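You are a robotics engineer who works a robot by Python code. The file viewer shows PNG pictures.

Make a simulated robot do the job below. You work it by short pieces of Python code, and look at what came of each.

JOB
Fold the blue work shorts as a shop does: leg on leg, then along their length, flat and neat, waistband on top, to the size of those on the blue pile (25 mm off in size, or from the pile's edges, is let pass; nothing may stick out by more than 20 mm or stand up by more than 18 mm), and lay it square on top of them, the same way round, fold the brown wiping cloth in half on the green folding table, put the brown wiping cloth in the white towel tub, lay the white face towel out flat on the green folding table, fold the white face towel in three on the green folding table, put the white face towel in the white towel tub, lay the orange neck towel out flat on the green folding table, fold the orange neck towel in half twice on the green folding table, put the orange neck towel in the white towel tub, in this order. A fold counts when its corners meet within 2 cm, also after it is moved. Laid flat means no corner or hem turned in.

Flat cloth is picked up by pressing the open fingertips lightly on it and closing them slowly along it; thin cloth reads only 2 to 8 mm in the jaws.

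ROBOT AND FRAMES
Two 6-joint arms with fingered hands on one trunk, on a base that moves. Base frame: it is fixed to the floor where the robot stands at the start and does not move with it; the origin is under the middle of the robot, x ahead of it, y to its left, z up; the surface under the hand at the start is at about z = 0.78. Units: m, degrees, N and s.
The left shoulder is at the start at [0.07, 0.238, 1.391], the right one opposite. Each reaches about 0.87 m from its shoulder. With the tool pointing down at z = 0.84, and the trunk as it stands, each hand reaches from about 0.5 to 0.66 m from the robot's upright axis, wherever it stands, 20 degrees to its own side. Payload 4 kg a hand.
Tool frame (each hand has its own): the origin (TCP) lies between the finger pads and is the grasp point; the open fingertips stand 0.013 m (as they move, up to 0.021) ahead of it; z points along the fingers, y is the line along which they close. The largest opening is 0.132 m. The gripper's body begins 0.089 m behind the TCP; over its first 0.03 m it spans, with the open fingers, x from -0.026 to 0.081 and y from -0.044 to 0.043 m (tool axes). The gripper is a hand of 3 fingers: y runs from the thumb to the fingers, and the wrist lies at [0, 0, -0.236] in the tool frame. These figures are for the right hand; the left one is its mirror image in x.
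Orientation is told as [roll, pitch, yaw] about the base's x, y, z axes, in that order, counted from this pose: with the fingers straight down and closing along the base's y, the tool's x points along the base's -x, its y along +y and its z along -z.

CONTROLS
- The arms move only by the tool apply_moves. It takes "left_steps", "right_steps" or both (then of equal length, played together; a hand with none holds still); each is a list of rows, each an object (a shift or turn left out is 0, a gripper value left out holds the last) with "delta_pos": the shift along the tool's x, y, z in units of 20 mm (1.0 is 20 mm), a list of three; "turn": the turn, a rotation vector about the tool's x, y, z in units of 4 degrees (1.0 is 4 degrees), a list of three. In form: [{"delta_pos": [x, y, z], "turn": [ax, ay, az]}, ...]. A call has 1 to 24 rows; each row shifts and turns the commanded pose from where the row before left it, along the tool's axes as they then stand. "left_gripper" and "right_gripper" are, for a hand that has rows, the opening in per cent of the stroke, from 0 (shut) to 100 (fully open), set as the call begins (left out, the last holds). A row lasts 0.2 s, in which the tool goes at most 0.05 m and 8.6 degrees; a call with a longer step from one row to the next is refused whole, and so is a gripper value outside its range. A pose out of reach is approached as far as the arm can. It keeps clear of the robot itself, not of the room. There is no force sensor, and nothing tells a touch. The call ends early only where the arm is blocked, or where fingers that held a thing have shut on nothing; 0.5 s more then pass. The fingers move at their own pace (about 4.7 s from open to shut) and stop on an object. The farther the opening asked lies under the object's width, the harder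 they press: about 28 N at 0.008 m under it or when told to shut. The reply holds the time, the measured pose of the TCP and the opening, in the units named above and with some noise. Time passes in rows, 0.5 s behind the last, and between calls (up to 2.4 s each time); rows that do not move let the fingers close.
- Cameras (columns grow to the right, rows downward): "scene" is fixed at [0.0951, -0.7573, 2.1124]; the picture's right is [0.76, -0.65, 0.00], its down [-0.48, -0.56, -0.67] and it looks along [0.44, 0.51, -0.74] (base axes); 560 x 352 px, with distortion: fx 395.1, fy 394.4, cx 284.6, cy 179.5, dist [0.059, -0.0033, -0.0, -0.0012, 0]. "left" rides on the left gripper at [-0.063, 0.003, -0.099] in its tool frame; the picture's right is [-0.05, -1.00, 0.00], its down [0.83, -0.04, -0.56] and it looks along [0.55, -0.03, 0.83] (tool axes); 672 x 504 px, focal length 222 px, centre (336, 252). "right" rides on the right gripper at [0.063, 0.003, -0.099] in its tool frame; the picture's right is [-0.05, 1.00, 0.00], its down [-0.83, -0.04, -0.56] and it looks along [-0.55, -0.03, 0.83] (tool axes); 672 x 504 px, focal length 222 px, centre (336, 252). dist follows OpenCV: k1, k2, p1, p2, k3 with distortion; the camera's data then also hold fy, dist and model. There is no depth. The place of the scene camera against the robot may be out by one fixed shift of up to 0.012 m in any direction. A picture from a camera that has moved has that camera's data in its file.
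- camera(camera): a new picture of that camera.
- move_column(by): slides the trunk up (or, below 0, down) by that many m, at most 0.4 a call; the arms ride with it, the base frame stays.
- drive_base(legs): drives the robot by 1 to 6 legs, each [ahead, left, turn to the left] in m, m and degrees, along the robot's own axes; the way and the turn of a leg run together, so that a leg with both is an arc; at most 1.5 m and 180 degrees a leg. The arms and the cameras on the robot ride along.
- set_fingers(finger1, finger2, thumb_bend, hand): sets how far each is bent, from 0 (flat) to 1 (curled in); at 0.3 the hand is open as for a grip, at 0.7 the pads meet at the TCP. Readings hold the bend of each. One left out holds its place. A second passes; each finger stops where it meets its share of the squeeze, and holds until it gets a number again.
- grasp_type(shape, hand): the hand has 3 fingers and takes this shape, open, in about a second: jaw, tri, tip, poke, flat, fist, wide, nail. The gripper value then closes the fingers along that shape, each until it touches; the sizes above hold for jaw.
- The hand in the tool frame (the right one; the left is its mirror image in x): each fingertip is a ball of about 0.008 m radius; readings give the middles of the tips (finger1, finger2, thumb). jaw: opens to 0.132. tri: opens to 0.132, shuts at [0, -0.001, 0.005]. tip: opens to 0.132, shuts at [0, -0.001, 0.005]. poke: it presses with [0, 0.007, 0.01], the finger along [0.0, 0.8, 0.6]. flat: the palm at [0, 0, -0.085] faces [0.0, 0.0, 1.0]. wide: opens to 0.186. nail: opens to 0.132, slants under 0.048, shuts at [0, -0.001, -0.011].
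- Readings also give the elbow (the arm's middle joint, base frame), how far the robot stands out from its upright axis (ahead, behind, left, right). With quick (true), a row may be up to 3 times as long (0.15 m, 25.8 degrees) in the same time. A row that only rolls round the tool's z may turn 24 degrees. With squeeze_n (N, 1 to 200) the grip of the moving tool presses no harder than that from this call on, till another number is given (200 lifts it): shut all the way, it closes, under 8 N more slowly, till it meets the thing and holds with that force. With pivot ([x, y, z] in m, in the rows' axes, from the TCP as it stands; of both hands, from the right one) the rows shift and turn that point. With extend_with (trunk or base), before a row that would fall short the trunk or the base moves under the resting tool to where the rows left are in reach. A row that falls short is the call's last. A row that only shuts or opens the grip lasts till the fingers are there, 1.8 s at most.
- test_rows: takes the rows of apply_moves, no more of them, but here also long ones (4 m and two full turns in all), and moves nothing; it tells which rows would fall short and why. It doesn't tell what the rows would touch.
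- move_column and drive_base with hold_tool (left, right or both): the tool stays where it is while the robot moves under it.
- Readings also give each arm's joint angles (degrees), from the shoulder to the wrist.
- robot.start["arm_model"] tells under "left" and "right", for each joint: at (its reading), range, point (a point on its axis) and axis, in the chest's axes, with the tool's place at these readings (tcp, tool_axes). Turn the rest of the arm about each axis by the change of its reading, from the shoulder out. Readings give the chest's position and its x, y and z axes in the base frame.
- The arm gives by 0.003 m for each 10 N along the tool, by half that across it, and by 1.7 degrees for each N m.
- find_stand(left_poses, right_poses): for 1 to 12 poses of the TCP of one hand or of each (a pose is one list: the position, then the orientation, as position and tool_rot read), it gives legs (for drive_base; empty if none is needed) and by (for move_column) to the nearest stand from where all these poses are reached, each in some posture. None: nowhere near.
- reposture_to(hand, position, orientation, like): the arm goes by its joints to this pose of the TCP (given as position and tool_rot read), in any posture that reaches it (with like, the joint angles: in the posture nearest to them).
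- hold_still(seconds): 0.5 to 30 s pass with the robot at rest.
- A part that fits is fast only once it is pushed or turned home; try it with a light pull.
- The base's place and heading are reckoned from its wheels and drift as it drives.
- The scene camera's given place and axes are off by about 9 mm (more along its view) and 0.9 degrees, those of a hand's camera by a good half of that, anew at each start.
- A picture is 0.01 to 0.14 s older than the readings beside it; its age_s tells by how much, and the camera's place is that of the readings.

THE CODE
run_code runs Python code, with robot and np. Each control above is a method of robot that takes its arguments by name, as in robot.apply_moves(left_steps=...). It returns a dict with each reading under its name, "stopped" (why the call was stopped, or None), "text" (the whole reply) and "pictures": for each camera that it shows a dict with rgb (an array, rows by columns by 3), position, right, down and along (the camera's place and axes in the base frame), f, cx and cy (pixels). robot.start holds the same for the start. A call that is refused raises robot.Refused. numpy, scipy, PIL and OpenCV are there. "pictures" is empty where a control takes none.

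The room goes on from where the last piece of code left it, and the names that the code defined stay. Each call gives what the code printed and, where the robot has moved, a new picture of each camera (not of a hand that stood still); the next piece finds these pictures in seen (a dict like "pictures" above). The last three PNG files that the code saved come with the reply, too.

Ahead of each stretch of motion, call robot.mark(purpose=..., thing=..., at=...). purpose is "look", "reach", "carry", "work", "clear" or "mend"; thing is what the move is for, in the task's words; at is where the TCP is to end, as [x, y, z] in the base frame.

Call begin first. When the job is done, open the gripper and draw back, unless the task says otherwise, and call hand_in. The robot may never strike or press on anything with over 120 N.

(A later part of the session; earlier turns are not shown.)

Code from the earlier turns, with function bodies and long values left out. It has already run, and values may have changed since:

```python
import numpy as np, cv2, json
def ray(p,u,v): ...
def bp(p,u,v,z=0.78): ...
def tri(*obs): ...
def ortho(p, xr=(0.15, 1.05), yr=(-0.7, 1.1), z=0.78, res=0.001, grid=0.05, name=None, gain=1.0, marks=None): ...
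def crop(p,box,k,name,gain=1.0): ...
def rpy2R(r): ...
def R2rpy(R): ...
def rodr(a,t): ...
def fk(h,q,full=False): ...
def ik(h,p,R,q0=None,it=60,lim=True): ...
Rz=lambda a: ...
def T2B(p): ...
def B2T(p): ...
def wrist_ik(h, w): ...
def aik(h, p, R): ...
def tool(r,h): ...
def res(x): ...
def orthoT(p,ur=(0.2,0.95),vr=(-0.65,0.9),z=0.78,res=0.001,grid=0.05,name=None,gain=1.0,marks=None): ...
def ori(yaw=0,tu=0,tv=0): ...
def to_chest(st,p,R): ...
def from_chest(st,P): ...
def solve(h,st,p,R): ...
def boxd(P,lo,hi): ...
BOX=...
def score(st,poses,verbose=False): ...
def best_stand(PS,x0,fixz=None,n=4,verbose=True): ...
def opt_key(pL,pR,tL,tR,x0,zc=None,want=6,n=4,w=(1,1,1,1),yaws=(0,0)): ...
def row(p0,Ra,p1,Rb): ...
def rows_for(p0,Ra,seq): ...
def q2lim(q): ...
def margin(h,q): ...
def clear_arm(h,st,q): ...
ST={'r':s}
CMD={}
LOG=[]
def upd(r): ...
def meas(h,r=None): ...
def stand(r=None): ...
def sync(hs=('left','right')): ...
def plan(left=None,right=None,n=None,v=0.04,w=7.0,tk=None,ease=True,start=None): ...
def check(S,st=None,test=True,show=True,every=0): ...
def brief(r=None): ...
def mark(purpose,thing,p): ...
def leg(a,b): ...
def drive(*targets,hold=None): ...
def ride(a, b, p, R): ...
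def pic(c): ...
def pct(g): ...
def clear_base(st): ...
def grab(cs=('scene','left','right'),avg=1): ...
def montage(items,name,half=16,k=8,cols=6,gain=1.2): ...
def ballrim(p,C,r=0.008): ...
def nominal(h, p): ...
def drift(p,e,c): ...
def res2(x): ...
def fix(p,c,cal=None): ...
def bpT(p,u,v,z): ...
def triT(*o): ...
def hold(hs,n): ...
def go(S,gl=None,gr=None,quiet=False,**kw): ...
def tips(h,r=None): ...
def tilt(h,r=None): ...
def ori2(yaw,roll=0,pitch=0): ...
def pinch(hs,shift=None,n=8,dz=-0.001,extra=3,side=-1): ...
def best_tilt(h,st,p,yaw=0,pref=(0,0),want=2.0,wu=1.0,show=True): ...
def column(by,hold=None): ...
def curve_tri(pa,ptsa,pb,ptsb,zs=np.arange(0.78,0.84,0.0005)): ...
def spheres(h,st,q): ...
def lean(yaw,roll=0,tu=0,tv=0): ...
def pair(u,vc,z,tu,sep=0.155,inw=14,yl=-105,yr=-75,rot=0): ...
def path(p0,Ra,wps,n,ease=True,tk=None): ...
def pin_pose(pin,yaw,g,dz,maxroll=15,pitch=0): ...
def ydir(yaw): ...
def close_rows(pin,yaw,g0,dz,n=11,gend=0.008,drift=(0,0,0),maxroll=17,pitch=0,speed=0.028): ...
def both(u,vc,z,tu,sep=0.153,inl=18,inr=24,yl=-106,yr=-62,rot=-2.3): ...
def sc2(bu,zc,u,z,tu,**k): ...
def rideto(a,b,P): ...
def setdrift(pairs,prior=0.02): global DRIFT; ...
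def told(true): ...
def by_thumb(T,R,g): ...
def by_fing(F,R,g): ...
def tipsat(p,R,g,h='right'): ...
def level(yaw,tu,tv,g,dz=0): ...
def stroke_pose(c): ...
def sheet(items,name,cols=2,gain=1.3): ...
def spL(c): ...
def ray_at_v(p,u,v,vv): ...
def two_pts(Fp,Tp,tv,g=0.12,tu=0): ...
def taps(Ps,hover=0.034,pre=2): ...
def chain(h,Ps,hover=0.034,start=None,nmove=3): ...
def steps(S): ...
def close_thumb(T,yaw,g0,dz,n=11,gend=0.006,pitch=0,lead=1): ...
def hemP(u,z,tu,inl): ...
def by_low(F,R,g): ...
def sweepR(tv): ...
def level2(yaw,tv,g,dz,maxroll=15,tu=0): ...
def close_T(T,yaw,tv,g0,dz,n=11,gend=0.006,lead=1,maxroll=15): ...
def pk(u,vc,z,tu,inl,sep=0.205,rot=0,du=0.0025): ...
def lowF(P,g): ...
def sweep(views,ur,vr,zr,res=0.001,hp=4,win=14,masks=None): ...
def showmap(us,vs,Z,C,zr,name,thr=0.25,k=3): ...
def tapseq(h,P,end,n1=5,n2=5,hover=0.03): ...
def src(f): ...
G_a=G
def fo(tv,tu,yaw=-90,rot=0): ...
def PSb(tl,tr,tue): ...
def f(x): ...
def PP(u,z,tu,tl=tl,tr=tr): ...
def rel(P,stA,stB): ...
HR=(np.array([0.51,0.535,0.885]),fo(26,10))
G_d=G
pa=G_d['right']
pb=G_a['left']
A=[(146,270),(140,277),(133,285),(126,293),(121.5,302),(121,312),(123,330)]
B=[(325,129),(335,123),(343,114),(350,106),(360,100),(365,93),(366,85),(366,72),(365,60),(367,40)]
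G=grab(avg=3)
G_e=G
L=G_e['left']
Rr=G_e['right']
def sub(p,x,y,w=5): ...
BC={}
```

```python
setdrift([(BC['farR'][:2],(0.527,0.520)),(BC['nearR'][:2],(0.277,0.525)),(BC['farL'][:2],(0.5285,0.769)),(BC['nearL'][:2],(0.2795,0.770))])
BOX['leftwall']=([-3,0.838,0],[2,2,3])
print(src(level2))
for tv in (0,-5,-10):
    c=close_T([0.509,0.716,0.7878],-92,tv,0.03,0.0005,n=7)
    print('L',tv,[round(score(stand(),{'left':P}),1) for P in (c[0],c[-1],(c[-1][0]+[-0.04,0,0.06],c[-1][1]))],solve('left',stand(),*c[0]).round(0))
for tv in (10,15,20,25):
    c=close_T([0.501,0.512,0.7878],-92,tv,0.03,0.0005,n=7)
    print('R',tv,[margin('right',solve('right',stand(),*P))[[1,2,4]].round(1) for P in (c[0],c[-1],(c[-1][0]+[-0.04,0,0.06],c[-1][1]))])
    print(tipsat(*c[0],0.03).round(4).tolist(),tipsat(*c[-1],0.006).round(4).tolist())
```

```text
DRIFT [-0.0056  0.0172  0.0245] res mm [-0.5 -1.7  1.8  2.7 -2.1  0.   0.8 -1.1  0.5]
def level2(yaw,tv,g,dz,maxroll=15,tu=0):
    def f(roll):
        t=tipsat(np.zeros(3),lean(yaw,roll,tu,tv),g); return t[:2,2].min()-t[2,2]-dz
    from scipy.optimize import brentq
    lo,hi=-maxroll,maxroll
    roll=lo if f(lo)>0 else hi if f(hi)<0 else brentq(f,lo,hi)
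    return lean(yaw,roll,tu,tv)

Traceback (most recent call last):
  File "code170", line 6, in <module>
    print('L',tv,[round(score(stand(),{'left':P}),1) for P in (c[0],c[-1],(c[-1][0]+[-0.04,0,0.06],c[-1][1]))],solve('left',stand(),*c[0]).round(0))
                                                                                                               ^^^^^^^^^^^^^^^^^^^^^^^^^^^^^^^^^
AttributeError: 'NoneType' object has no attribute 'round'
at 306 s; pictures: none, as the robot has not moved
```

```python
def mg(h,st,P):
    q=solve(h,st,*P)
    return None if q is None else (margin(h,q)[[1,2,4]].round(0).tolist(),round(min(clear_arm(h,st,q).values()),3))
for du,dz in [(0,0),(0,-0.04),(0.025,0),(0.015,-0.02)]:
    st=stand()+[du,0,0,dz]; print('--',du,dz)
    for tv in (0,-5,-10):
        c=close_T([0.509,0.716,0.7878],-92,tv,0.03,0.0005,n=7)
        print('L',tv,[mg('left',st,P) for P in (c[0],c[-1],(c[-1][0]+[-0.03,0,0.05],c[-1][1]))])
    for tv in (12,18,24):
        c=close_T([0.501,0.512,0.7878],-92,tv,0.03,0.0005,n=7)
        print('R',tv,[mg('right',st,P) for P in (c[0],c[-1],(c[-1][0]+[-0.03,0,0.05],c[-1][1]))])
```

```text
-- 0 0
L 0 [None, None, ([7.0, 38.0, 17.0], 0.03)]
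L -5 [None, ([12.0, 13.0, 36.0], 0.03), ([8.0, 43.0, 17.0], 0.03)]
L -10 [None, ([13.0, 21.0, 34.0], 0.02), ([10.0, 47.0, 18.0], 0.02)]
R 12 [([4.0, 33.0, 31.0], 0.134), ([0.0, 44.0, 31.0], 0.133), ([-4.0, 61.0, 19.0], 0.177)]
R 18 [([5.0, 39.0, 32.0], 0.129), ([1.0, 51.0, 33.0], 0.127), ([-4.0, 63.0, 22.0], 0.17)]
R 24 [([6.0, 44.0, 34.0], 0.123), ([1.0, 56.0, 37.0], 0.119), ([-3.0, 59.0, 26.0], 0.166)]
-- 0 -0.04
L 0 [None, ([10.0, 16.0, 28.0], 0.03), ([7.0, 43.0, 11.0], 0.03)]
L -5 [([13.0, 4.0, 34.0], 0.03), ([11.0, 25.0, 26.0], 0.03), ([8.0, 47.0, 11.0], 0.03)]
L -10 [([15.0, 12.0, 32.0], 0.02), ([12.0, 31.0, 26.0], 0.02), ([10.0, 51.0, 12.0], 0.02)]
R 12 [([3.0, 40.0, 24.0], 0.134), ([-0.0, 50.0, 24.0], 0.133), ([-5.0, 65.0, 13.0], 0.145)]
R 18 [([4.0, 46.0, 25.0], 0.129), ([0.0, 57.0, 27.0], 0.127), ([-4.0, 59.0, 16.0], 0.138)]
R 24 [([5.0, 51.0, 27.0], 0.123), ([1.0, 62.0, 30.0], 0.119), ([-3.0, 55.0, 19.0], 0.134)]
-- 0.025 0
L 0 [([10.0, 14.0, 32.0], 0.03), ([8.0, 25.0, 28.0], 0.03), ([5.0, 49.0, 13.0], 0.03)]
L -5 [([11.0, 19.0, 31.0], 0.03), ([9.0, 32.0, 27.0], 0.03), ([6.0, 53.0, 13.0], 0.03)]
L -10 [([13.0, 22.0, 31.0], 0.02), ([11.0, 36.0, 28.0], 0.02), ([8.0, 56.0, 14.0], 0.02)]
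R 12 [([1.0, 44.0, 27.0], 0.134), ([-3.0, 53.0, 27.0], 0.133), ([-8.0, 62.0, 17.0], 0.167)]
R 18 [([2.0, 49.0, 28.0], 0.129), ([-3.0, 59.0, 31.0], 0.127), ([-8.0, 56.0, 20.0], 0.162)]
R 24 [([3.0, 53.0, 31.0], 0.123), ([-2.0, 63.0, 34.0], 0.119), ([-6.0, 53.0, 24.0], 0.158)]
-- 0.015 -0.02
L 0 [([10.0, 10.0, 32.0], 0.03), ([9.0, 23.0, 27.0], 0.03), ([5.0, 47.0, 11.0], 0.03)]
L -5 [([12.0, 17.0, 30.0], 0.03), ([10.0, 30.0, 26.0], 0.03), ([7.0, 51.0, 12.0], 0.03)]
L -10 [([13.0, 20.0, 30.0], 0.02), ([11.0, 35.0, 26.0], 0.02), ([9.0, 55.0, 13.0], 0.02)]
R 12 [([2.0, 43.0, 25.0], 0.134), ([-2.0, 53.0, 25.0], 0.133), ([-7.0, 63.0, 14.0], 0.154)]
R 18 [([3.0, 49.0, 26.0], 0.129), ([-2.0, 59.0, 28.0], 0.127), ([-7.0, 57.0, 18.0], 0.149)]
R 24 [([4.0, 53.0, 29.0], 0.123), ([-1.0, 63.0, 32.0], 0.119), ([-5.0, 53.0, 21.0], 0.145)]
at 306 s; pictures: none, as the robot has not moved
```

```python
for dz in (-0.04,-0.07):
    st=stand()+[0,0,0,dz]; print('--',dz)
    for u,z in ((0.48,0.84),(0.465,0.865)):
        print(u,z,'R',[(tv,mg('right',st,(np.array([u,0.512,z]),fo(tv,0,rot=-2)))[0]) for tv in (25,32,40,48)])
        print(u,z,'L',[(tu,mg('left',st,(np.array([u+0.008,0.716,z]),fo(-8,tu,rot=-2)))[0]) for tu in (0,10)])
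for dd in (0.11,0.2,0.26,0.30):
    st=stand()+[-dd,0,0,-0.04]; print('-- back',dd)
    for tu in (15,30,45):
        print(tu,'R',[(tv,(mg('right',st,(np.array([0.285,0.518,0.80]),fo(tv,tu,rot=-2))) or [None])[0]) for tv in (25,40)],'L',(mg('left',st,(np.array([0.295,0.722,0.80]),fo(-8,tu,rot=-2))) or [None])[0])
```

```text
-- -0.04
0.48 0.84 R [(25, [4.0, 60.0, 12.0]), (32, [7.0, 61.0, 15.0]), (40, [10.0, 61.0, 19.0]), (48, [13.0, 59.0, 23.0])]
0.48 0.84 L [(0, [11.0, 41.0, 10.0]), (10, [8.0, 56.0, 14.0])]
0.465 0.865 R [(25, [3.0, 63.0, 7.0]), (32, [6.0, 62.0, 10.0]), (40, [9.0, 62.0, 14.0]), (48, [12.0, 63.0, 19.0])]
0.465 0.865 L [(0, [10.0, 49.0, 4.0]), (10, [7.0, 63.0, 8.0])]
-- -0.07
0.48 0.84 R [(25, [5.0, 63.0, 8.0]), (32, [7.0, 64.0, 11.0]), (40, [10.0, 64.0, 15.0]), (48, [13.0, 63.0, 19.0])]
0.48 0.84 L [(0, [11.0, 43.0, 6.0]), (10, [8.0, 59.0, 9.0])]
0.465 0.865 R [(25, [3.0, 61.0, 3.0]), (32, [6.0, 60.0, 6.0]), (40, [9.0, 59.0, 11.0]), (48, [12.0, 60.0, 16.0])]
0.465 0.865 L [(0, [10.0, 51.0, -0.0]), (10, [8.0, 65.0, 4.0])]
-- back 0.11
15 R [(25, [-12.0, 41.0, 22.0]), (40, [-1.0, 42.0, 27.0])] L [3.0, 48.0, 14.0]
30 R [(25, [-18.0, 34.0, 38.0]), (40, [-4.0, 36.0, 39.0])] L [3.0, 38.0, 29.0]
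45 R [(25, [-22.0, 31.0, 58.0]), (40, [-6.0, 34.0, 54.0])] L [4.0, 33.0, 48.0]
-- back 0.2
15 R [(25, [-2.0, 61.0, 27.0]), (40, [5.0, 64.0, 33.0])] L [8.0, 56.0, 23.0]
30 R [(25, [-8.0, 52.0, 41.0]), (40, [2.0, 55.0, 44.0])] L [5.0, 60.0, 35.0]
45 R [(25, [-11.0, 47.0, 58.0]), (40, [1.0, 51.0, 57.0])] L [4.0, 52.0, 52.0]
-- back 0.26
15 R [(25, [5.0, 50.0, 34.0]), (40, [11.0, 48.0, 38.0])] L [12.0, 30.0, 35.0]
30 R [(25, [-1.0, 63.0, 45.0]), (40, [7.0, 59.0, 48.0])] L [9.0, 52.0, 42.0]
45 R [(25, [-5.0, 60.0, 61.0]), (40, [3.0, 65.0, 61.0])] L [6.0, 62.0, 57.0]
-- back 0.3
15 R [(25, [9.0, 33.0, 41.0]), (40, [15.0, 29.0, 45.0])] L None
30 R [(25, [4.0, 51.0, 49.0]), (40, [10.0, 46.0, 52.0])] L [11.0, 35.0, 49.0]
45 R [(25, [-1.0, 59.0, 64.0]), (40, [7.0, 53.0, 64.0])] L [8.0, 49.0, 62.0]
at 306 s; pictures: none, as the robot has not moved
```

```python
for dz in (-0.03,):
    st=stand()+[0,0,0,dz]; print('--',dz)
    for u,z,tus in ((0.45,0.85,(0,8)),(0.40,0.89,(0,10,20)),(0.35,0.86,(10,20,30)),(0.29,0.80,(10,20,30,40))):
        for tu in tus:
            print(u,z,tu,'R',[(tv,(mg('right',st,(np.array([u,0.515,z]),fo(tv,tu,rot=-2))) or [None])[0]) for tv in (40,50,58)],'L',mg('left',st,(np.array([u+0.008,0.72,z]),fo(-8,tu,rot=-2))))
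```

```text
-- -0.03
0.45 0.85 0 R [(40, [7.0, 61.0, 16.0]), (50, [11.0, 62.0, 22.0]), (58, [13.0, 65.0, 26.0])] L ([9.0, 53.0, 5.0], 0.025)
0.45 0.85 8 R [(40, [4.0, 54.0, 20.0]), (50, [9.0, 57.0, 26.0]), (58, [11.0, 61.0, 30.0])] L ([7.0, 64.0, 8.0], 0.024)
0.4 0.89 0 R [(40, [2.0, 44.0, 7.0]), (50, [8.0, 45.0, 15.0]), (58, [11.0, 47.0, 21.0])] L ([7.0, 58.0, -8.0], 0.025)
0.4 0.89 10 R [(40, [-0.0, 37.0, 12.0]), (50, [6.0, 39.0, 19.0]), (58, [11.0, 43.0, 25.0])] L ([4.0, 47.0, -2.0], 0.024)
0.4 0.89 20 R [(40, [-3.0, 32.0, 18.0]), (50, [5.0, 35.0, 25.0]), (58, [10.0, 39.0, 31.0])] L ([2.0, 38.0, 6.0], 0.022)
0.35 0.86 10 R [(40, [-4.0, 30.0, 13.0]), (50, [4.0, 32.0, 21.0]), (58, [9.0, 36.0, 27.0])] L ([1.0, 37.0, -2.0], 0.024)
0.35 0.86 20 R [(40, [-7.0, 25.0, 20.0]), (50, [3.0, 29.0, 27.0]), (58, [8.0, 33.0, 32.0])] L ([1.0, 29.0, 7.0], 0.022)
0.35 0.86 30 R [(40, [-11.0, 22.0, 29.0]), (50, [1.0, 26.0, 34.0]), (58, [7.0, 31.0, 38.0])] L ([2.0, 23.0, 18.0], 0.021)
0.29 0.8 10 R [(40, [-8.0, 27.0, 21.0]), (50, [2.0, 30.0, 27.0]), (58, [7.0, 34.0, 33.0])] L ([2.0, 30.0, 5.0], 0.024)
0.29 0.8 20 R [(40, [-12.0, 23.0, 29.0]), (50, [0.0, 27.0, 34.0]), (58, [6.0, 32.0, 38.0])] L ([2.0, 23.0, 16.0], 0.022)
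0.29 0.8 30 R [(40, [-14.0, 21.0, 39.0]), (50, [-2.0, 26.0, 42.0]), (58, [5.0, 31.0, 45.0])] L ([4.0, 19.0, 29.0], 0.021)
0.29 0.8 40 R [(40, [-16.0, 21.0, 50.0]), (50, [-3.0, 26.0, 50.0]), (58, [4.0, 31.0, 51.0])] L ([5.0, 17.0, 44.0], 0.02)
at 306 s; pictures: none, as the robot has not moved
```

```python
mark('reach','brown wiping cloth',[0.524,0.512,0.792])
column(-0.04)
cL=close_T([0.510,0.715,0.7873],-92,-8,0.03,0.0008,n=7)
cR=close_T([0.501,0.511,0.7873],-92,22,0.03,0.0008,n=7)
def approach(h,P,n=5,hov=0.014,tail=(0.005,0.001,0)):
    p,R=P; return path(*CMD[h],[(p+[0,0,hov],R)],n,0.5,None)+[(p+[0,0,d],R) for d in tail]
S={'left':approach('left',cL[0]),'right':approach('right',cR[0])}
print(steps(S))
if check(S):
    r=go(S)
    print(tips('left'),tips('right'))
    G=grab(('left','right'),avg=2); sheet([G['left']['rgb'],G['right']['rgb']],'h.png',gain=1.6)
```

```text
left at [0.4999 0.7346 0.8463] off cmd mm [0. 0. 0.] gap 0.0294 bend [0.61, 0.61, 0.61] q [42.1, -6.6, 0.0, 68.9, 1.9, -101.4, -3.4]
right at [0.5014 0.5248 0.8457] off cmd mm [0. 0. 0.] gap 0.0291 bend [0.61, 0.61, 0.61] q [33.6, -11.8, 0.0, 78.2, 13.7, -96.6, 13.4]
stand [-0.124  0.496  7.7    1.21 ] clock 307.1 stopped None
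{'left': (np.float64(0.014), np.float64(2.0)), 'right': (np.float64(0.012), np.float64(2.0))}
rows 8 tight: {'left j2': (10.253, 0), 'left leftwall': (0.02, 0), 'right j2': (2.849, 0), 'left j3': (3.58, 7)}
every row is in reach
left at [0.5327 0.7141 0.7965] off cmd mm [ 0.7 -0.8  4.3] gap 0.0307 bend [0.61, 0.61, 0.6] q [62.2, -6.7, 0.0, 22.5, 5.2, -82.8, -4.1]
right at [0.5218 0.5074 0.7973] off cmd mm [-0.6 -0.3  4. ] gap 0.0298 bend [0.61, 0.61, 0.61] q [37.7, -9.7, 0.0, 63.9, 11.8, -89.7, 17.1]
stand [-0.127  0.495  7.7    1.211] clock 309.1 stopped None
[[0.5547 0.7006 0.7946]
 [0.5565 0.725  0.7904]
 [0.5092 0.7144 0.792 ]] [[0.5449 0.5196 0.799 ]
 [0.5446 0.4979 0.789 ]
 [0.5003 0.5103 0.7914]]
at 309 s; pictures: scene, right, left, h.png
```

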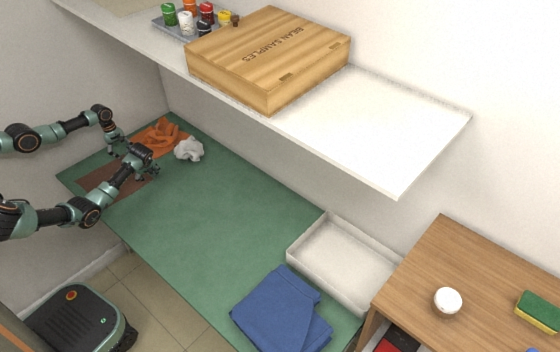

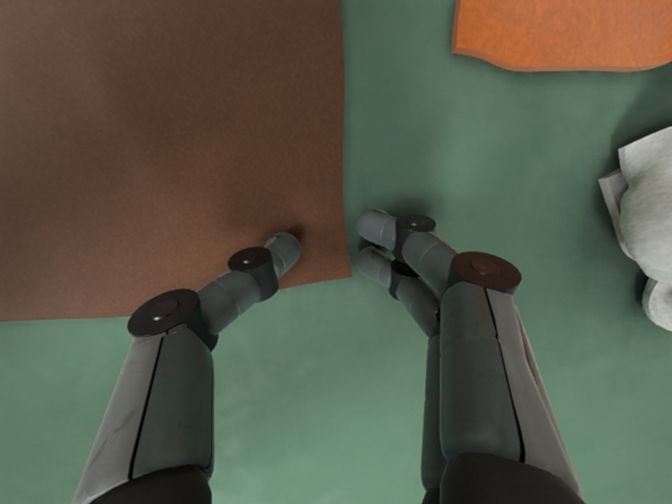

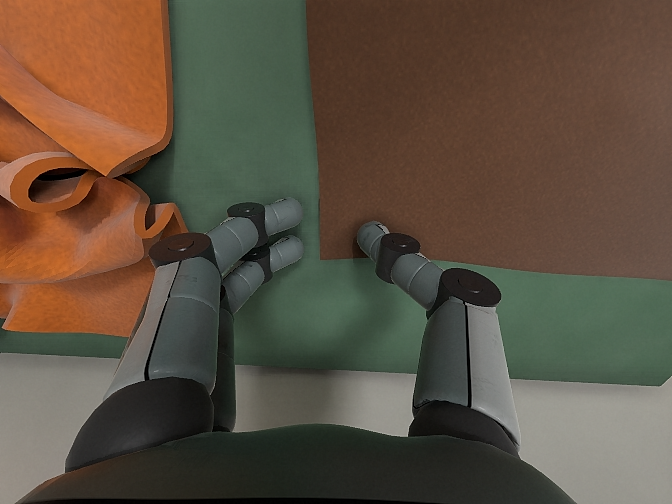

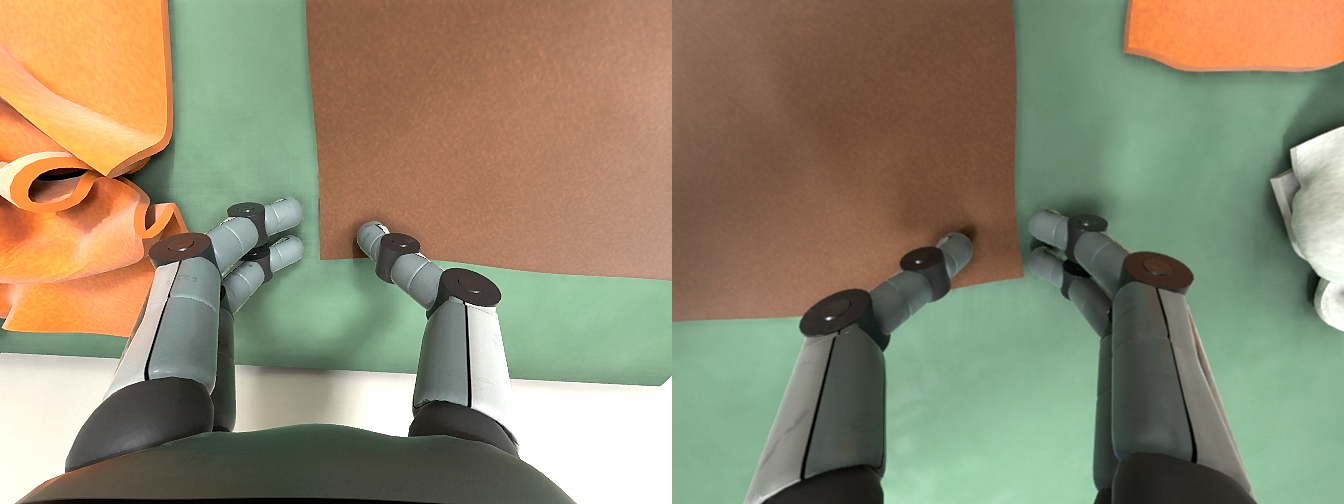

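```python
cL=close_T([0.510,0.715,0.7893],-92,-8,0.03,-0.0010,n=7)
cR=close_T([0.501,0.511,0.7893],-92,22,0.03,-0.0005,n=7)
upL=(np.array([0.470,0.716,0.852]),fo(-8,10,rot=-2)); upR=(np.array([0.461,0.512,0.852]),fo(36,10,rot=-2))
S={'left':cL+[cL[-1]]+path(*cL[-1],[upL],7,True,None),'right':cR+[cR[-1]]+path(*cR[-1],[upR],7,True,None)}
print(steps(S),cL[-1][0],cR[-1][0])
if check(S):
    mark('work','brown wiping cloth',upR[0])
    r=go(S,gl=0,gr=0)
    G=grab(avg=2); sheet([G['left']['rgb'],G['right']['rgb']],'h.png',gain=1.6)
```

```text
{'left': (np.float64(0.015), np.float64(2.4)), 'right': (np.float64(0.015), np.float64(3.1))} [0.5206907  0.71543966 0.79511081] [0.51106673 0.5081117  0.79551036]
rows 15 tight: {'left leftwall': (0.028, 14), 'right j2': (0.619, 7), 'left j2': (7.132, 14), 'left j5': (9.677, 14)}
every row is in reach
left at [0.4696 0.7157 0.8505] off cmd mm [-0.4 -0.3 -1.5] gap 0.0045 bend [0.73, 0.74, 0.65] q [36.7, -8.1, 0.0, 78.6, 2.6, -106.3, -5.1]
right at [0.4609 0.5114 0.8504] off cmd mm [-0.1 -0.6 -1.6] gap 0.0 bend [0.72, 0.72, 0.73] q [24.0, -7.5, 0.0, 91.3, 26.5, -97.5, 16.3]
stand [-0.124  0.496  7.7    1.211] clock 312.5 stopped None
at 312 s; pictures: scene, right, left, h.png
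```

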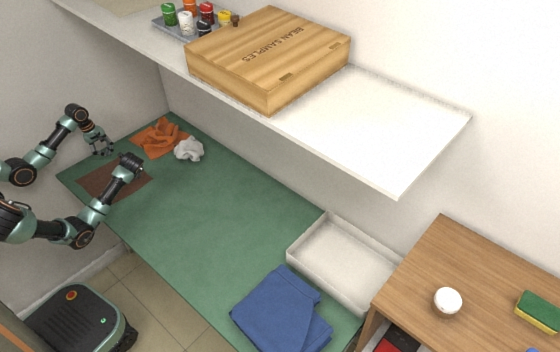

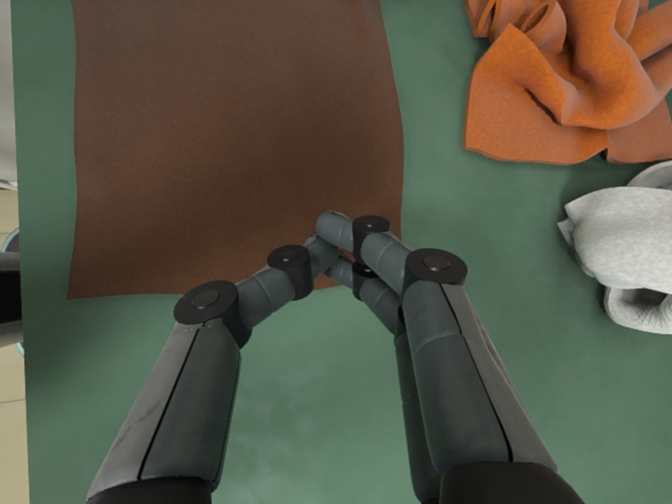

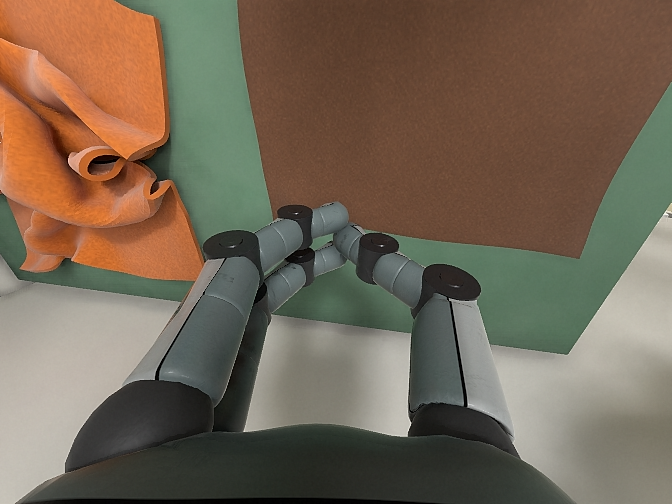

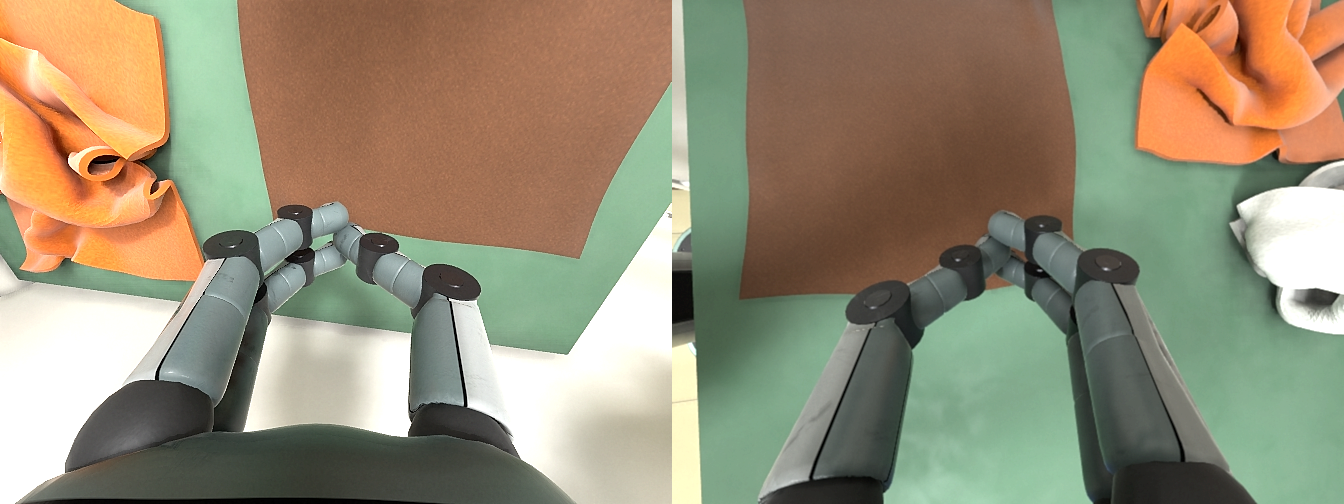

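```python
G_f=G
orthoT(G['left'],(0.25,0.60),(0.45,0.80),0.783,0.0005,0.025,'c1.png',1.6)
orthoT(G['right'],(0.25,0.60),(0.45,0.80),0.783,0.0005,0.025,'c2.png',1.6)
orthoT(G_e['right'],(0.25,0.60),(0.45,0.80),0.783,0.0005,0.025,'c3.png',1.6)
print(LOG[-1]['text'][:1500])
```

```text
clock: 312.5
left_position: [0.3722, 0.7709, 0.8505]
left_tool_rot: [10.0, -8.0, -86.0]
left_finger_gap: 0.0045
left_shape: jaw
left_bend: [0.73, 0.74, 0.65]
left_fingertips: [[-0.0122, -0.0005, 0.0039], [0.0121, -0.0008, 0.0028], [-0.0006, -0.0126, 0.0007]]
left_joint angles: [36.7, -8.1, 0.0, 78.6, 2.6, -106.3, -5.1]
left_elbow: [0.035, 0.735, 0.975]
right_position: [0.3902, 0.5672, 0.8504]
right_tool_rot: [11.9, 35.3, -77.6]
right_finger_gap: 0.0
right_shape: jaw
right_bend: [0.72, 0.72, 0.73]
right_fingertips: [[0.0115, 0.0029, 0.0046], [-0.0122, 0.0038, 0.0047], [0.0005, -0.0038, 0.002]]
right_joint angles: [24.0, -7.5, 0.0, 91.3, 26.5, -97.5, 16.3]
right_elbow: [0.081, 0.345, 0.933]
left joints allow a turn about the tool's z of: [160.0, -170.0]
right joints allow a turn about the tool's z of: [150.0, -180.0]
trunk travel left (down, up): [-0.657, 0.283]
robot x, y, heading: [-0.1869, 0.4752, 15.2]
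stands out: [0.66, 0.27, 0.3, 0.3]
chest position: [-0.1849, 0.4759, 1.2106]
chest axes: [[0.9655, 0.2605, -0.0031], [-0.2605, 0.9655, 0.0], [0.003, 0.0008, 1.0]]
at 312 s; pictures: c1.png, c2.png, c3.png
```

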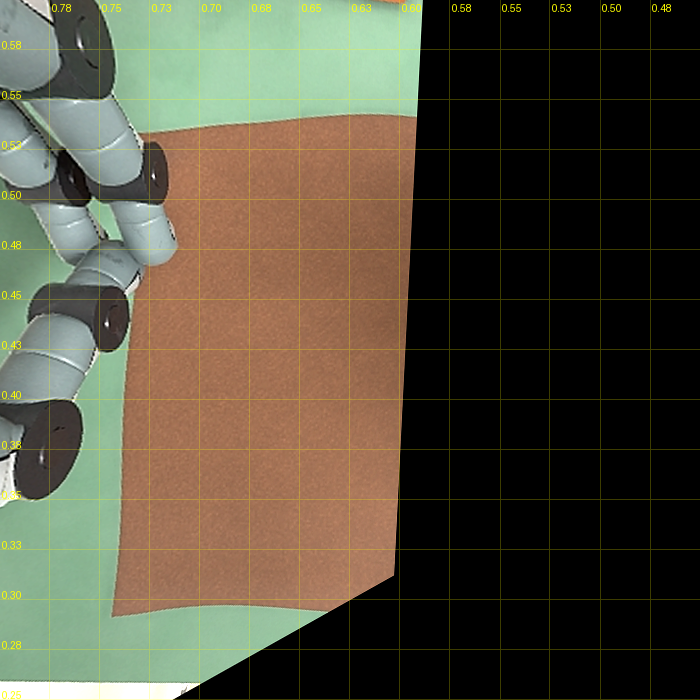

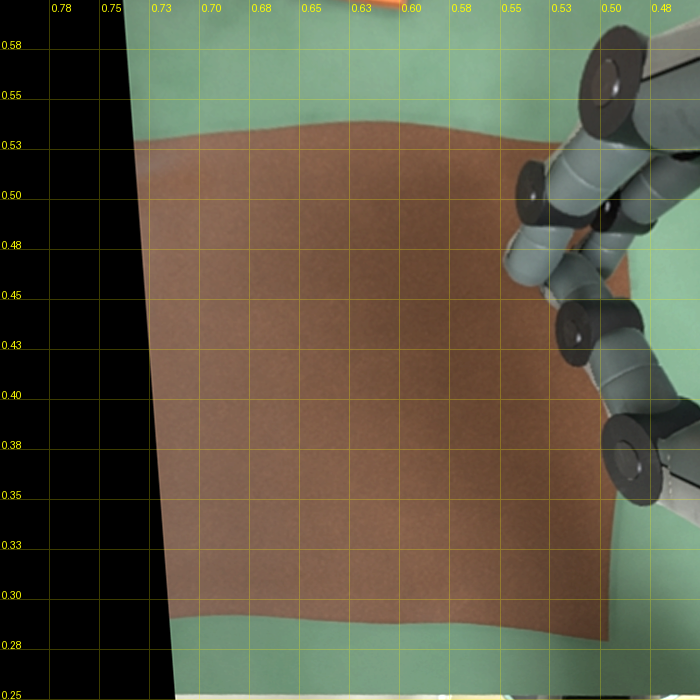

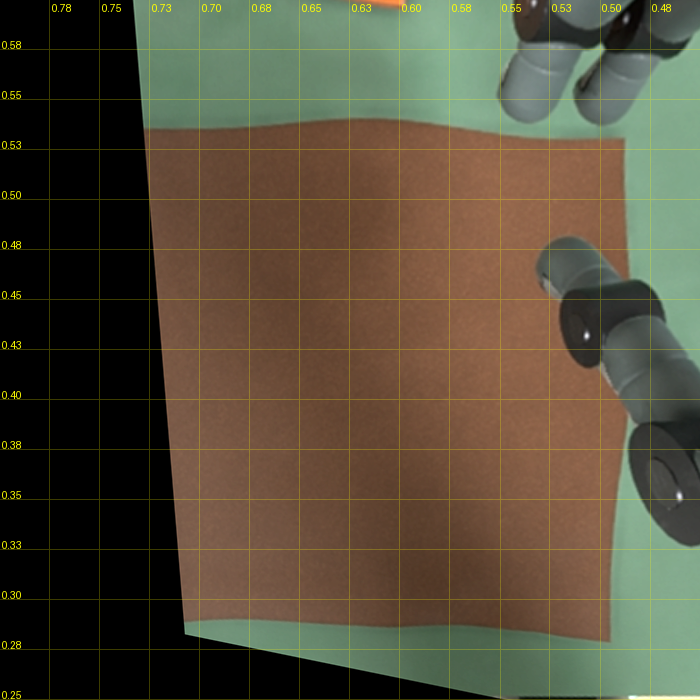

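```python
st=stand()
for tv,mr in ((15,10),(22,8),(28,8),(28,15),(34,10)):
    c=close_T([0.478,0.512,0.7892],-92,tv,0.043,-0.0005,n=9,maxroll=mr)
    print('R',tv,mr,[mg('right',st,P)[0][0] for P in (c[0],c[4],c[-1])],[np.round(tipsat(*P,g)[:,2],4).tolist() for P,g in ((c[0],0.043),(c[4],0.018),(c[-1],0.006))])
for tv in (0,-4,-8):
    c=close_T([0.483,0.715,0.7892],-92,tv,0.043,-0.0005,n=9)
    print('L',tv,[mg('left',st,P) for P in (c[0],c[-1])])
```

```text
R 15 10 [2.0, -1.0, -3.0] [[0.796, 0.7898, 0.7891], [0.7959, 0.7897, 0.7892], [0.7948, 0.7886, 0.7892]]
R 22 8 [4.0, 2.0, 1.0] [[0.7988, 0.7898, 0.7891], [0.7967, 0.7877, 0.7892], [0.7953, 0.7863, 0.7892]]
R 28 8 [6.0, 5.0, 4.0] [[0.8001, 0.7888, 0.7891], [0.7976, 0.7863, 0.7892], [0.7963, 0.785, 0.7892]]
R 28 15 [5.0, 1.0, 0.0] [[0.8011, 0.7899, 0.789], [0.801, 0.7897, 0.7892], [0.7987, 0.7874, 0.7892]]
R 34 10 [7.0, 6.0, 5.0] [[0.8023, 0.7889, 0.789], [0.7993, 0.7859, 0.7892], [0.7978, 0.7844, 0.7892]]
L 0 [([9.0, 24.0, 24.0], 0.029), ([6.0, 40.0, 20.0], 0.029)]
L -4 [([10.0, 27.0, 24.0], 0.029), ([7.0, 44.0, 20.0], 0.029)]
L -8 [([12.0, 28.0, 24.0], 0.029), ([9.0, 47.0, 21.0], 0.029)]
at 312 s; pictures: none, as the robot has not moved
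```

```python
cL=close_T([0.488,0.715,0.7893],-92,-3,0.04,0.0015,n=8)
cR=close_T([0.483,0.512,0.7893],-92,26,0.04,0.0012,n=8,maxroll=11)
for c in (cL,cR): print([np.round(tipsat(*P,g)[:,2],4).tolist() for P,g in ((c[0],0.037),(c[4],0.015),(c[-1],0.006))])
S={'left':approach('left',cL[0],n=6),'right':approach('right',cR[0],n=6)}
print(steps(S))
if check(S):
    mark('mend','brown wiping cloth',cR[0][0])
    r=go(S,gl=pct(0.04),gr=pct(0.04))
    print(tips('left'),tips('right'))
    G=grab(('left','right'),avg=2); sheet([G['left']['rgb'],G['right']['rgb']],'h.png',gain=1.6)
```

```text
[[0.7878, 0.7891, 0.7893], [0.7878, 0.7891, 0.7893], [0.7878, 0.7891, 0.7893]]
[[0.7986, 0.7881, 0.7893], [0.7985, 0.788, 0.7893], [0.7971, 0.7866, 0.7893]]
{'left': (np.float64(0.013), np.float64(2.3)), 'right': (np.float64(0.013), np.float64(2.4))}
rows 9 tight: {'left j2': (7.113, 0), 'left j5': (10.178, 0), 'left leftwall': (0.029, 8), 'right j2': (3.72, 0)}
every row is in reach
left at [0.5163 0.7138 0.7956] off cmd mm [ 1.2 -0.4  2.2] gap 0.0413 bend [0.58, 0.58, 0.57] q [56.4, -9.0, 0.0, 33.6, -2.2, -90.0, -2.2]
right at [0.5091 0.5077 0.7975] off cmd mm [-0.3 -0.3  2.1] gap 0.0403 bend [0.58, 0.58, 0.58] q [34.4, -8.4, 0.0, 68.6, 16.8, -90.7, 17.3]
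stand [-0.125  0.495  7.7    1.211] clock 314.8 stopped None
[[0.5433 0.7015 0.7912]
 [0.5446 0.7249 0.7897]
 [0.4859 0.7151 0.7919]] [[0.5378 0.5186 0.8002]
 [0.5361 0.4969 0.7904]
 [0.4813 0.5122 0.7918]]
at 315 s; pictures: scene, right, left, h.png
```

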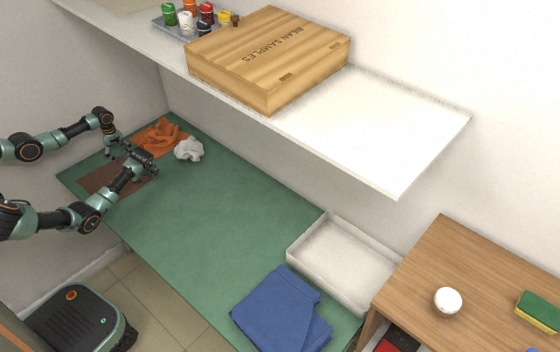

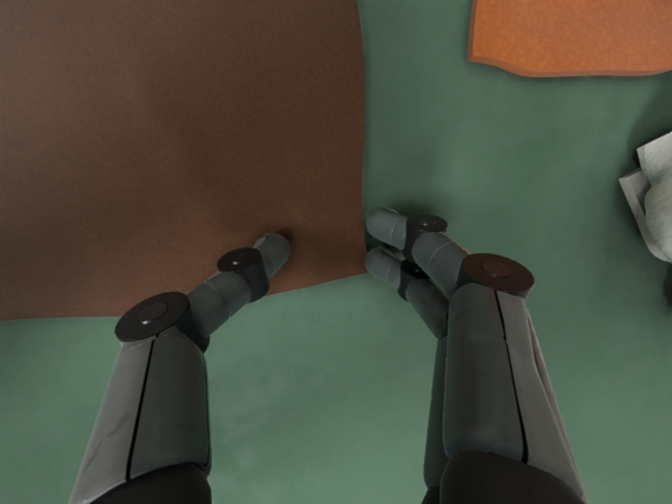

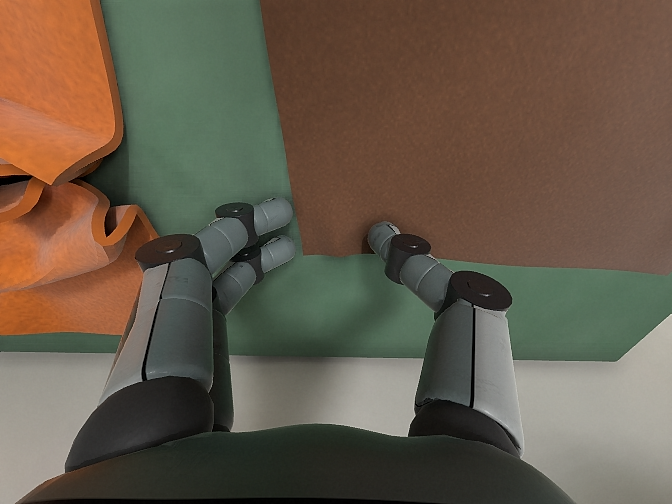

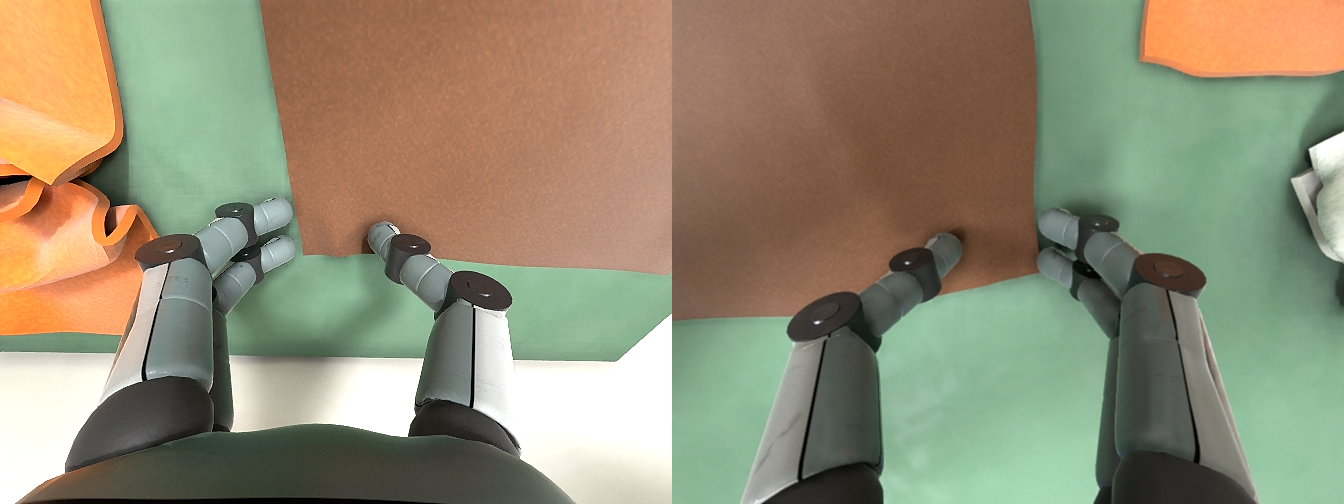

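```python
cL=close_T([0.488,0.715,0.7893],-92,-3,0.04,0.0020,n=9)
cR=close_T([0.483,0.513,0.7893],-92,26,0.04,0.0028,n=9,maxroll=11)
S={'left':cL,'right':cR}
mark('work','brown wiping cloth',cR[-1][0])
r=go(S,gl=0,gr=0)
print(tips('left'),tips('right'))
G=grab(('left','right'),avg=2)
sheet([cv2.resize(G[h]['rgb'][150:330,216:456],None,fx=3,fy=3,interpolation=cv2.INTER_CUBIC) for h in ('left','right')],'h.png',gain=1.8)
```

```text
left at [0.5019 0.7137 0.7944] off cmd mm [ 2.4 -1.1  1.3] gap 0.0013 bend [0.71, 0.68, 0.74] q [51.8, -9.2, 0.0, 42.1, -2.7, -94.7, -2.6]
right at [0.4949 0.5089 0.7974] off cmd mm [ 1.3 -1.1  2.8] gap 0.0 bend [0.71, 0.62, 0.7] q [28.3, -10.5, 0.0, 78.0, 13.1, -90.1, 17.3]
stand [-0.125  0.495  7.7    1.211] clock 317.1 stopped None
[[0.5066 0.701  0.7902]
 [0.5137 0.725  0.7903]
 [0.5051 0.7136 0.7952]] [[0.4999 0.5227 0.7969]
 [0.5151 0.4989 0.7893]
 [0.4911 0.5111 0.792 ]]
at 317 s; pictures: scene, right, left, h.png
```

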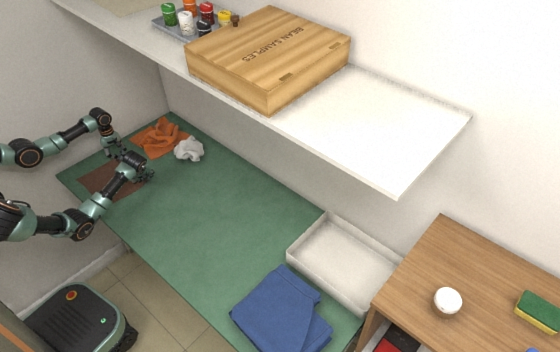

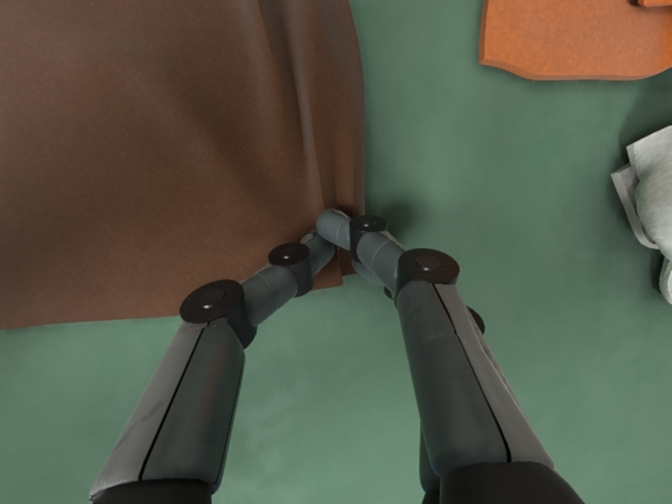

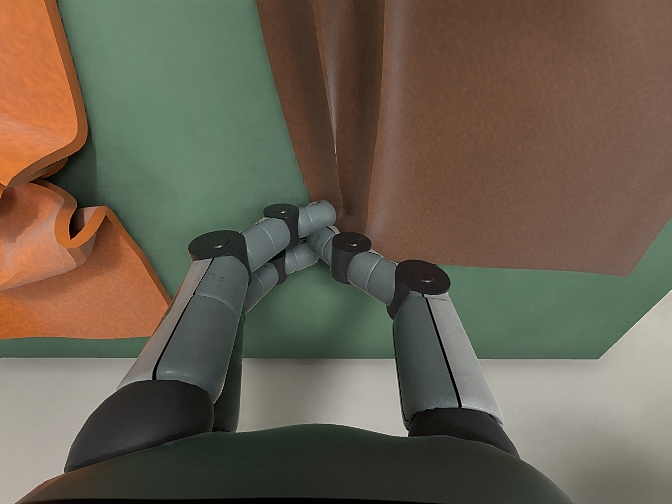

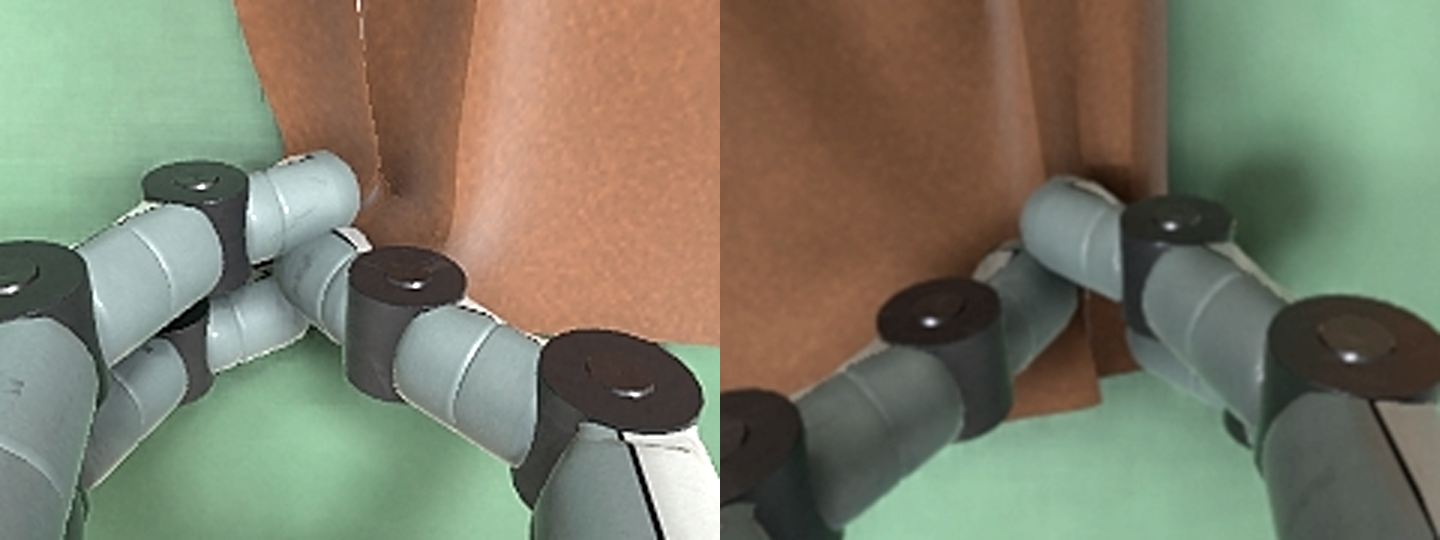

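```python
upL=(np.array([0.468,0.716,0.848]),fo(-6,10,rot=-2)); upR=(np.array([0.460,0.512,0.848]),fo(36,10,rot=-2))
S={h:[(CMD[h][0]+[0,0,0.004],CMD[h][1]),(CMD[h][0]+[-0.001,0,0.009],CMD[h][1])] for h in ('left','right')}
S['left']+=path(*S['left'][-1],[upL],6,0.5,None); S['right']+=path(*S['right'][-1],[upR],6,0.5,None)
print(steps(S))
if check(S):
    r=go(S)
    G=grab(avg=2); sheet([G['left']['rgb'],G['right']['rgb']],'h.png',gain=1.6)
```

```text
{'left': (np.float64(0.011), np.float64(2.4)), 'right': (np.float64(0.011), np.float64(2.4))}
rows 8 tight: {'left j2': (5.624, 7), 'left leftwall': (0.029, 7), 'right j2': (1.822, 1), 'left j5': (9.713, 7)}
every row is in reach
left at [0.4671 0.7157 0.8467] off cmd mm [-0.9 -0.3 -1.3] gap 0.0 bend [0.73, 0.73, 0.72] q [35.8, -9.4, 0.0, 79.4, -0.8, -106.0, -5.5]
right at [0.4601 0.511  0.8468] off cmd mm [ 0.1 -1.  -1.2] gap 0.0 bend [0.71, 0.71, 0.7] q [23.5, -7.4, 0.0, 91.4, 26.6, -97.0, 15.6]
stand [-0.124  0.496  7.7    1.211] clock 319.3 stopped None
at 320 s; pictures: scene, right, left, h.png
```

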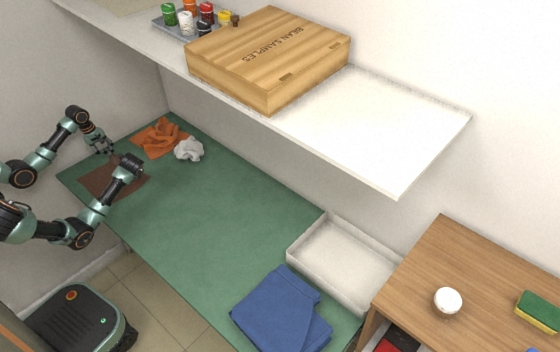

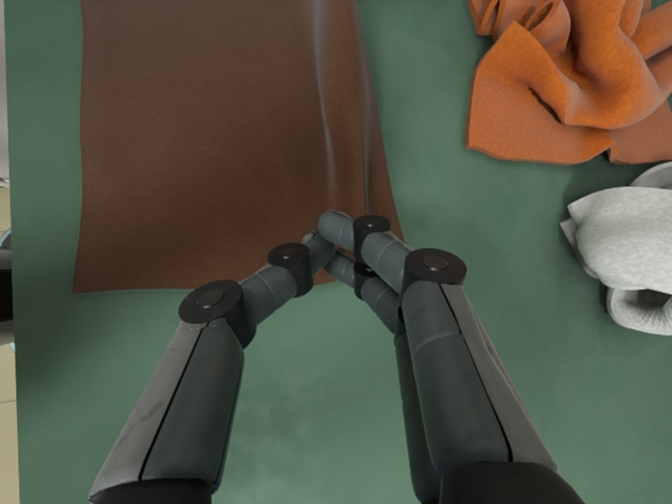

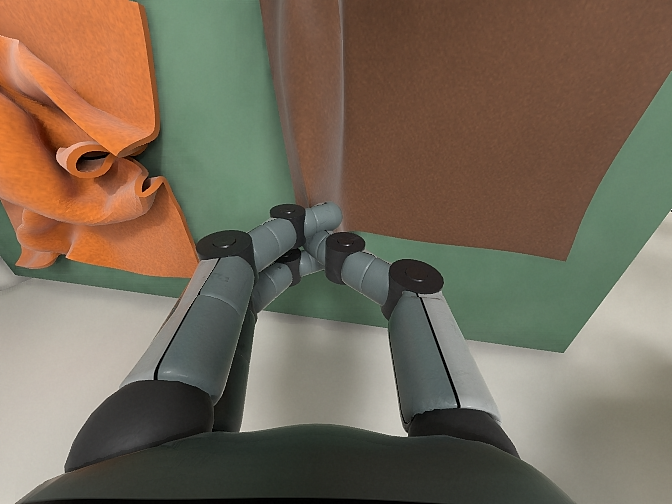

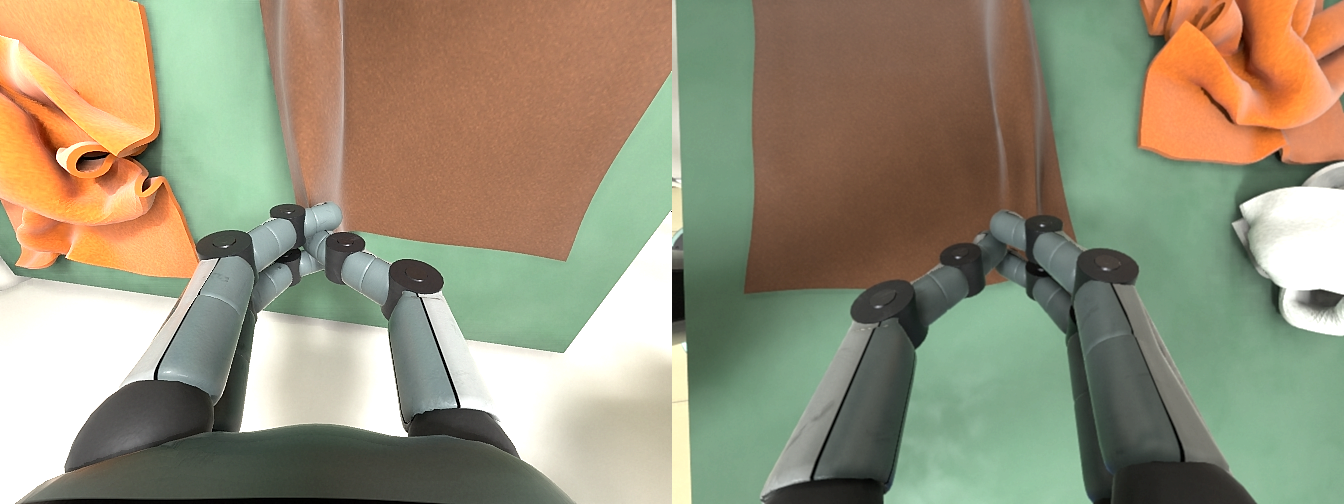

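```python
G_g=grab(('left','right'),avg=6)
orthoT(G_g['left'],(0.42,0.58),(0.46,0.76),0.786,0.00025,0.02,'c1.png',1.9)
orthoT(G_g['right'],(0.42,0.58),(0.46,0.76),0.786,0.00025,0.02,'c2.png',1.9)
L=G_g['left'];Rr=G_g['right']
for n,p,x,y in [('nearR',Rr,74,292),('nearL',L,567,261)]:
    c=sub(p,x,y); print(n,c,bpT(p,c[0],c[1],0.783).round(4))
print(B2T(L['position']),B2T(Rr['position']))
```

```text
nearR [ 71.71364 293.19623] [0.2868 0.4987 0.783 ]
nearL [565.124   261.58954] [0.2995 0.7469 0.783 ]
[0.44765716 0.66614861 0.95443429] [0.44627605 0.50716151 0.95982304]
at 322 s; pictures: c1.png, c2.png
```

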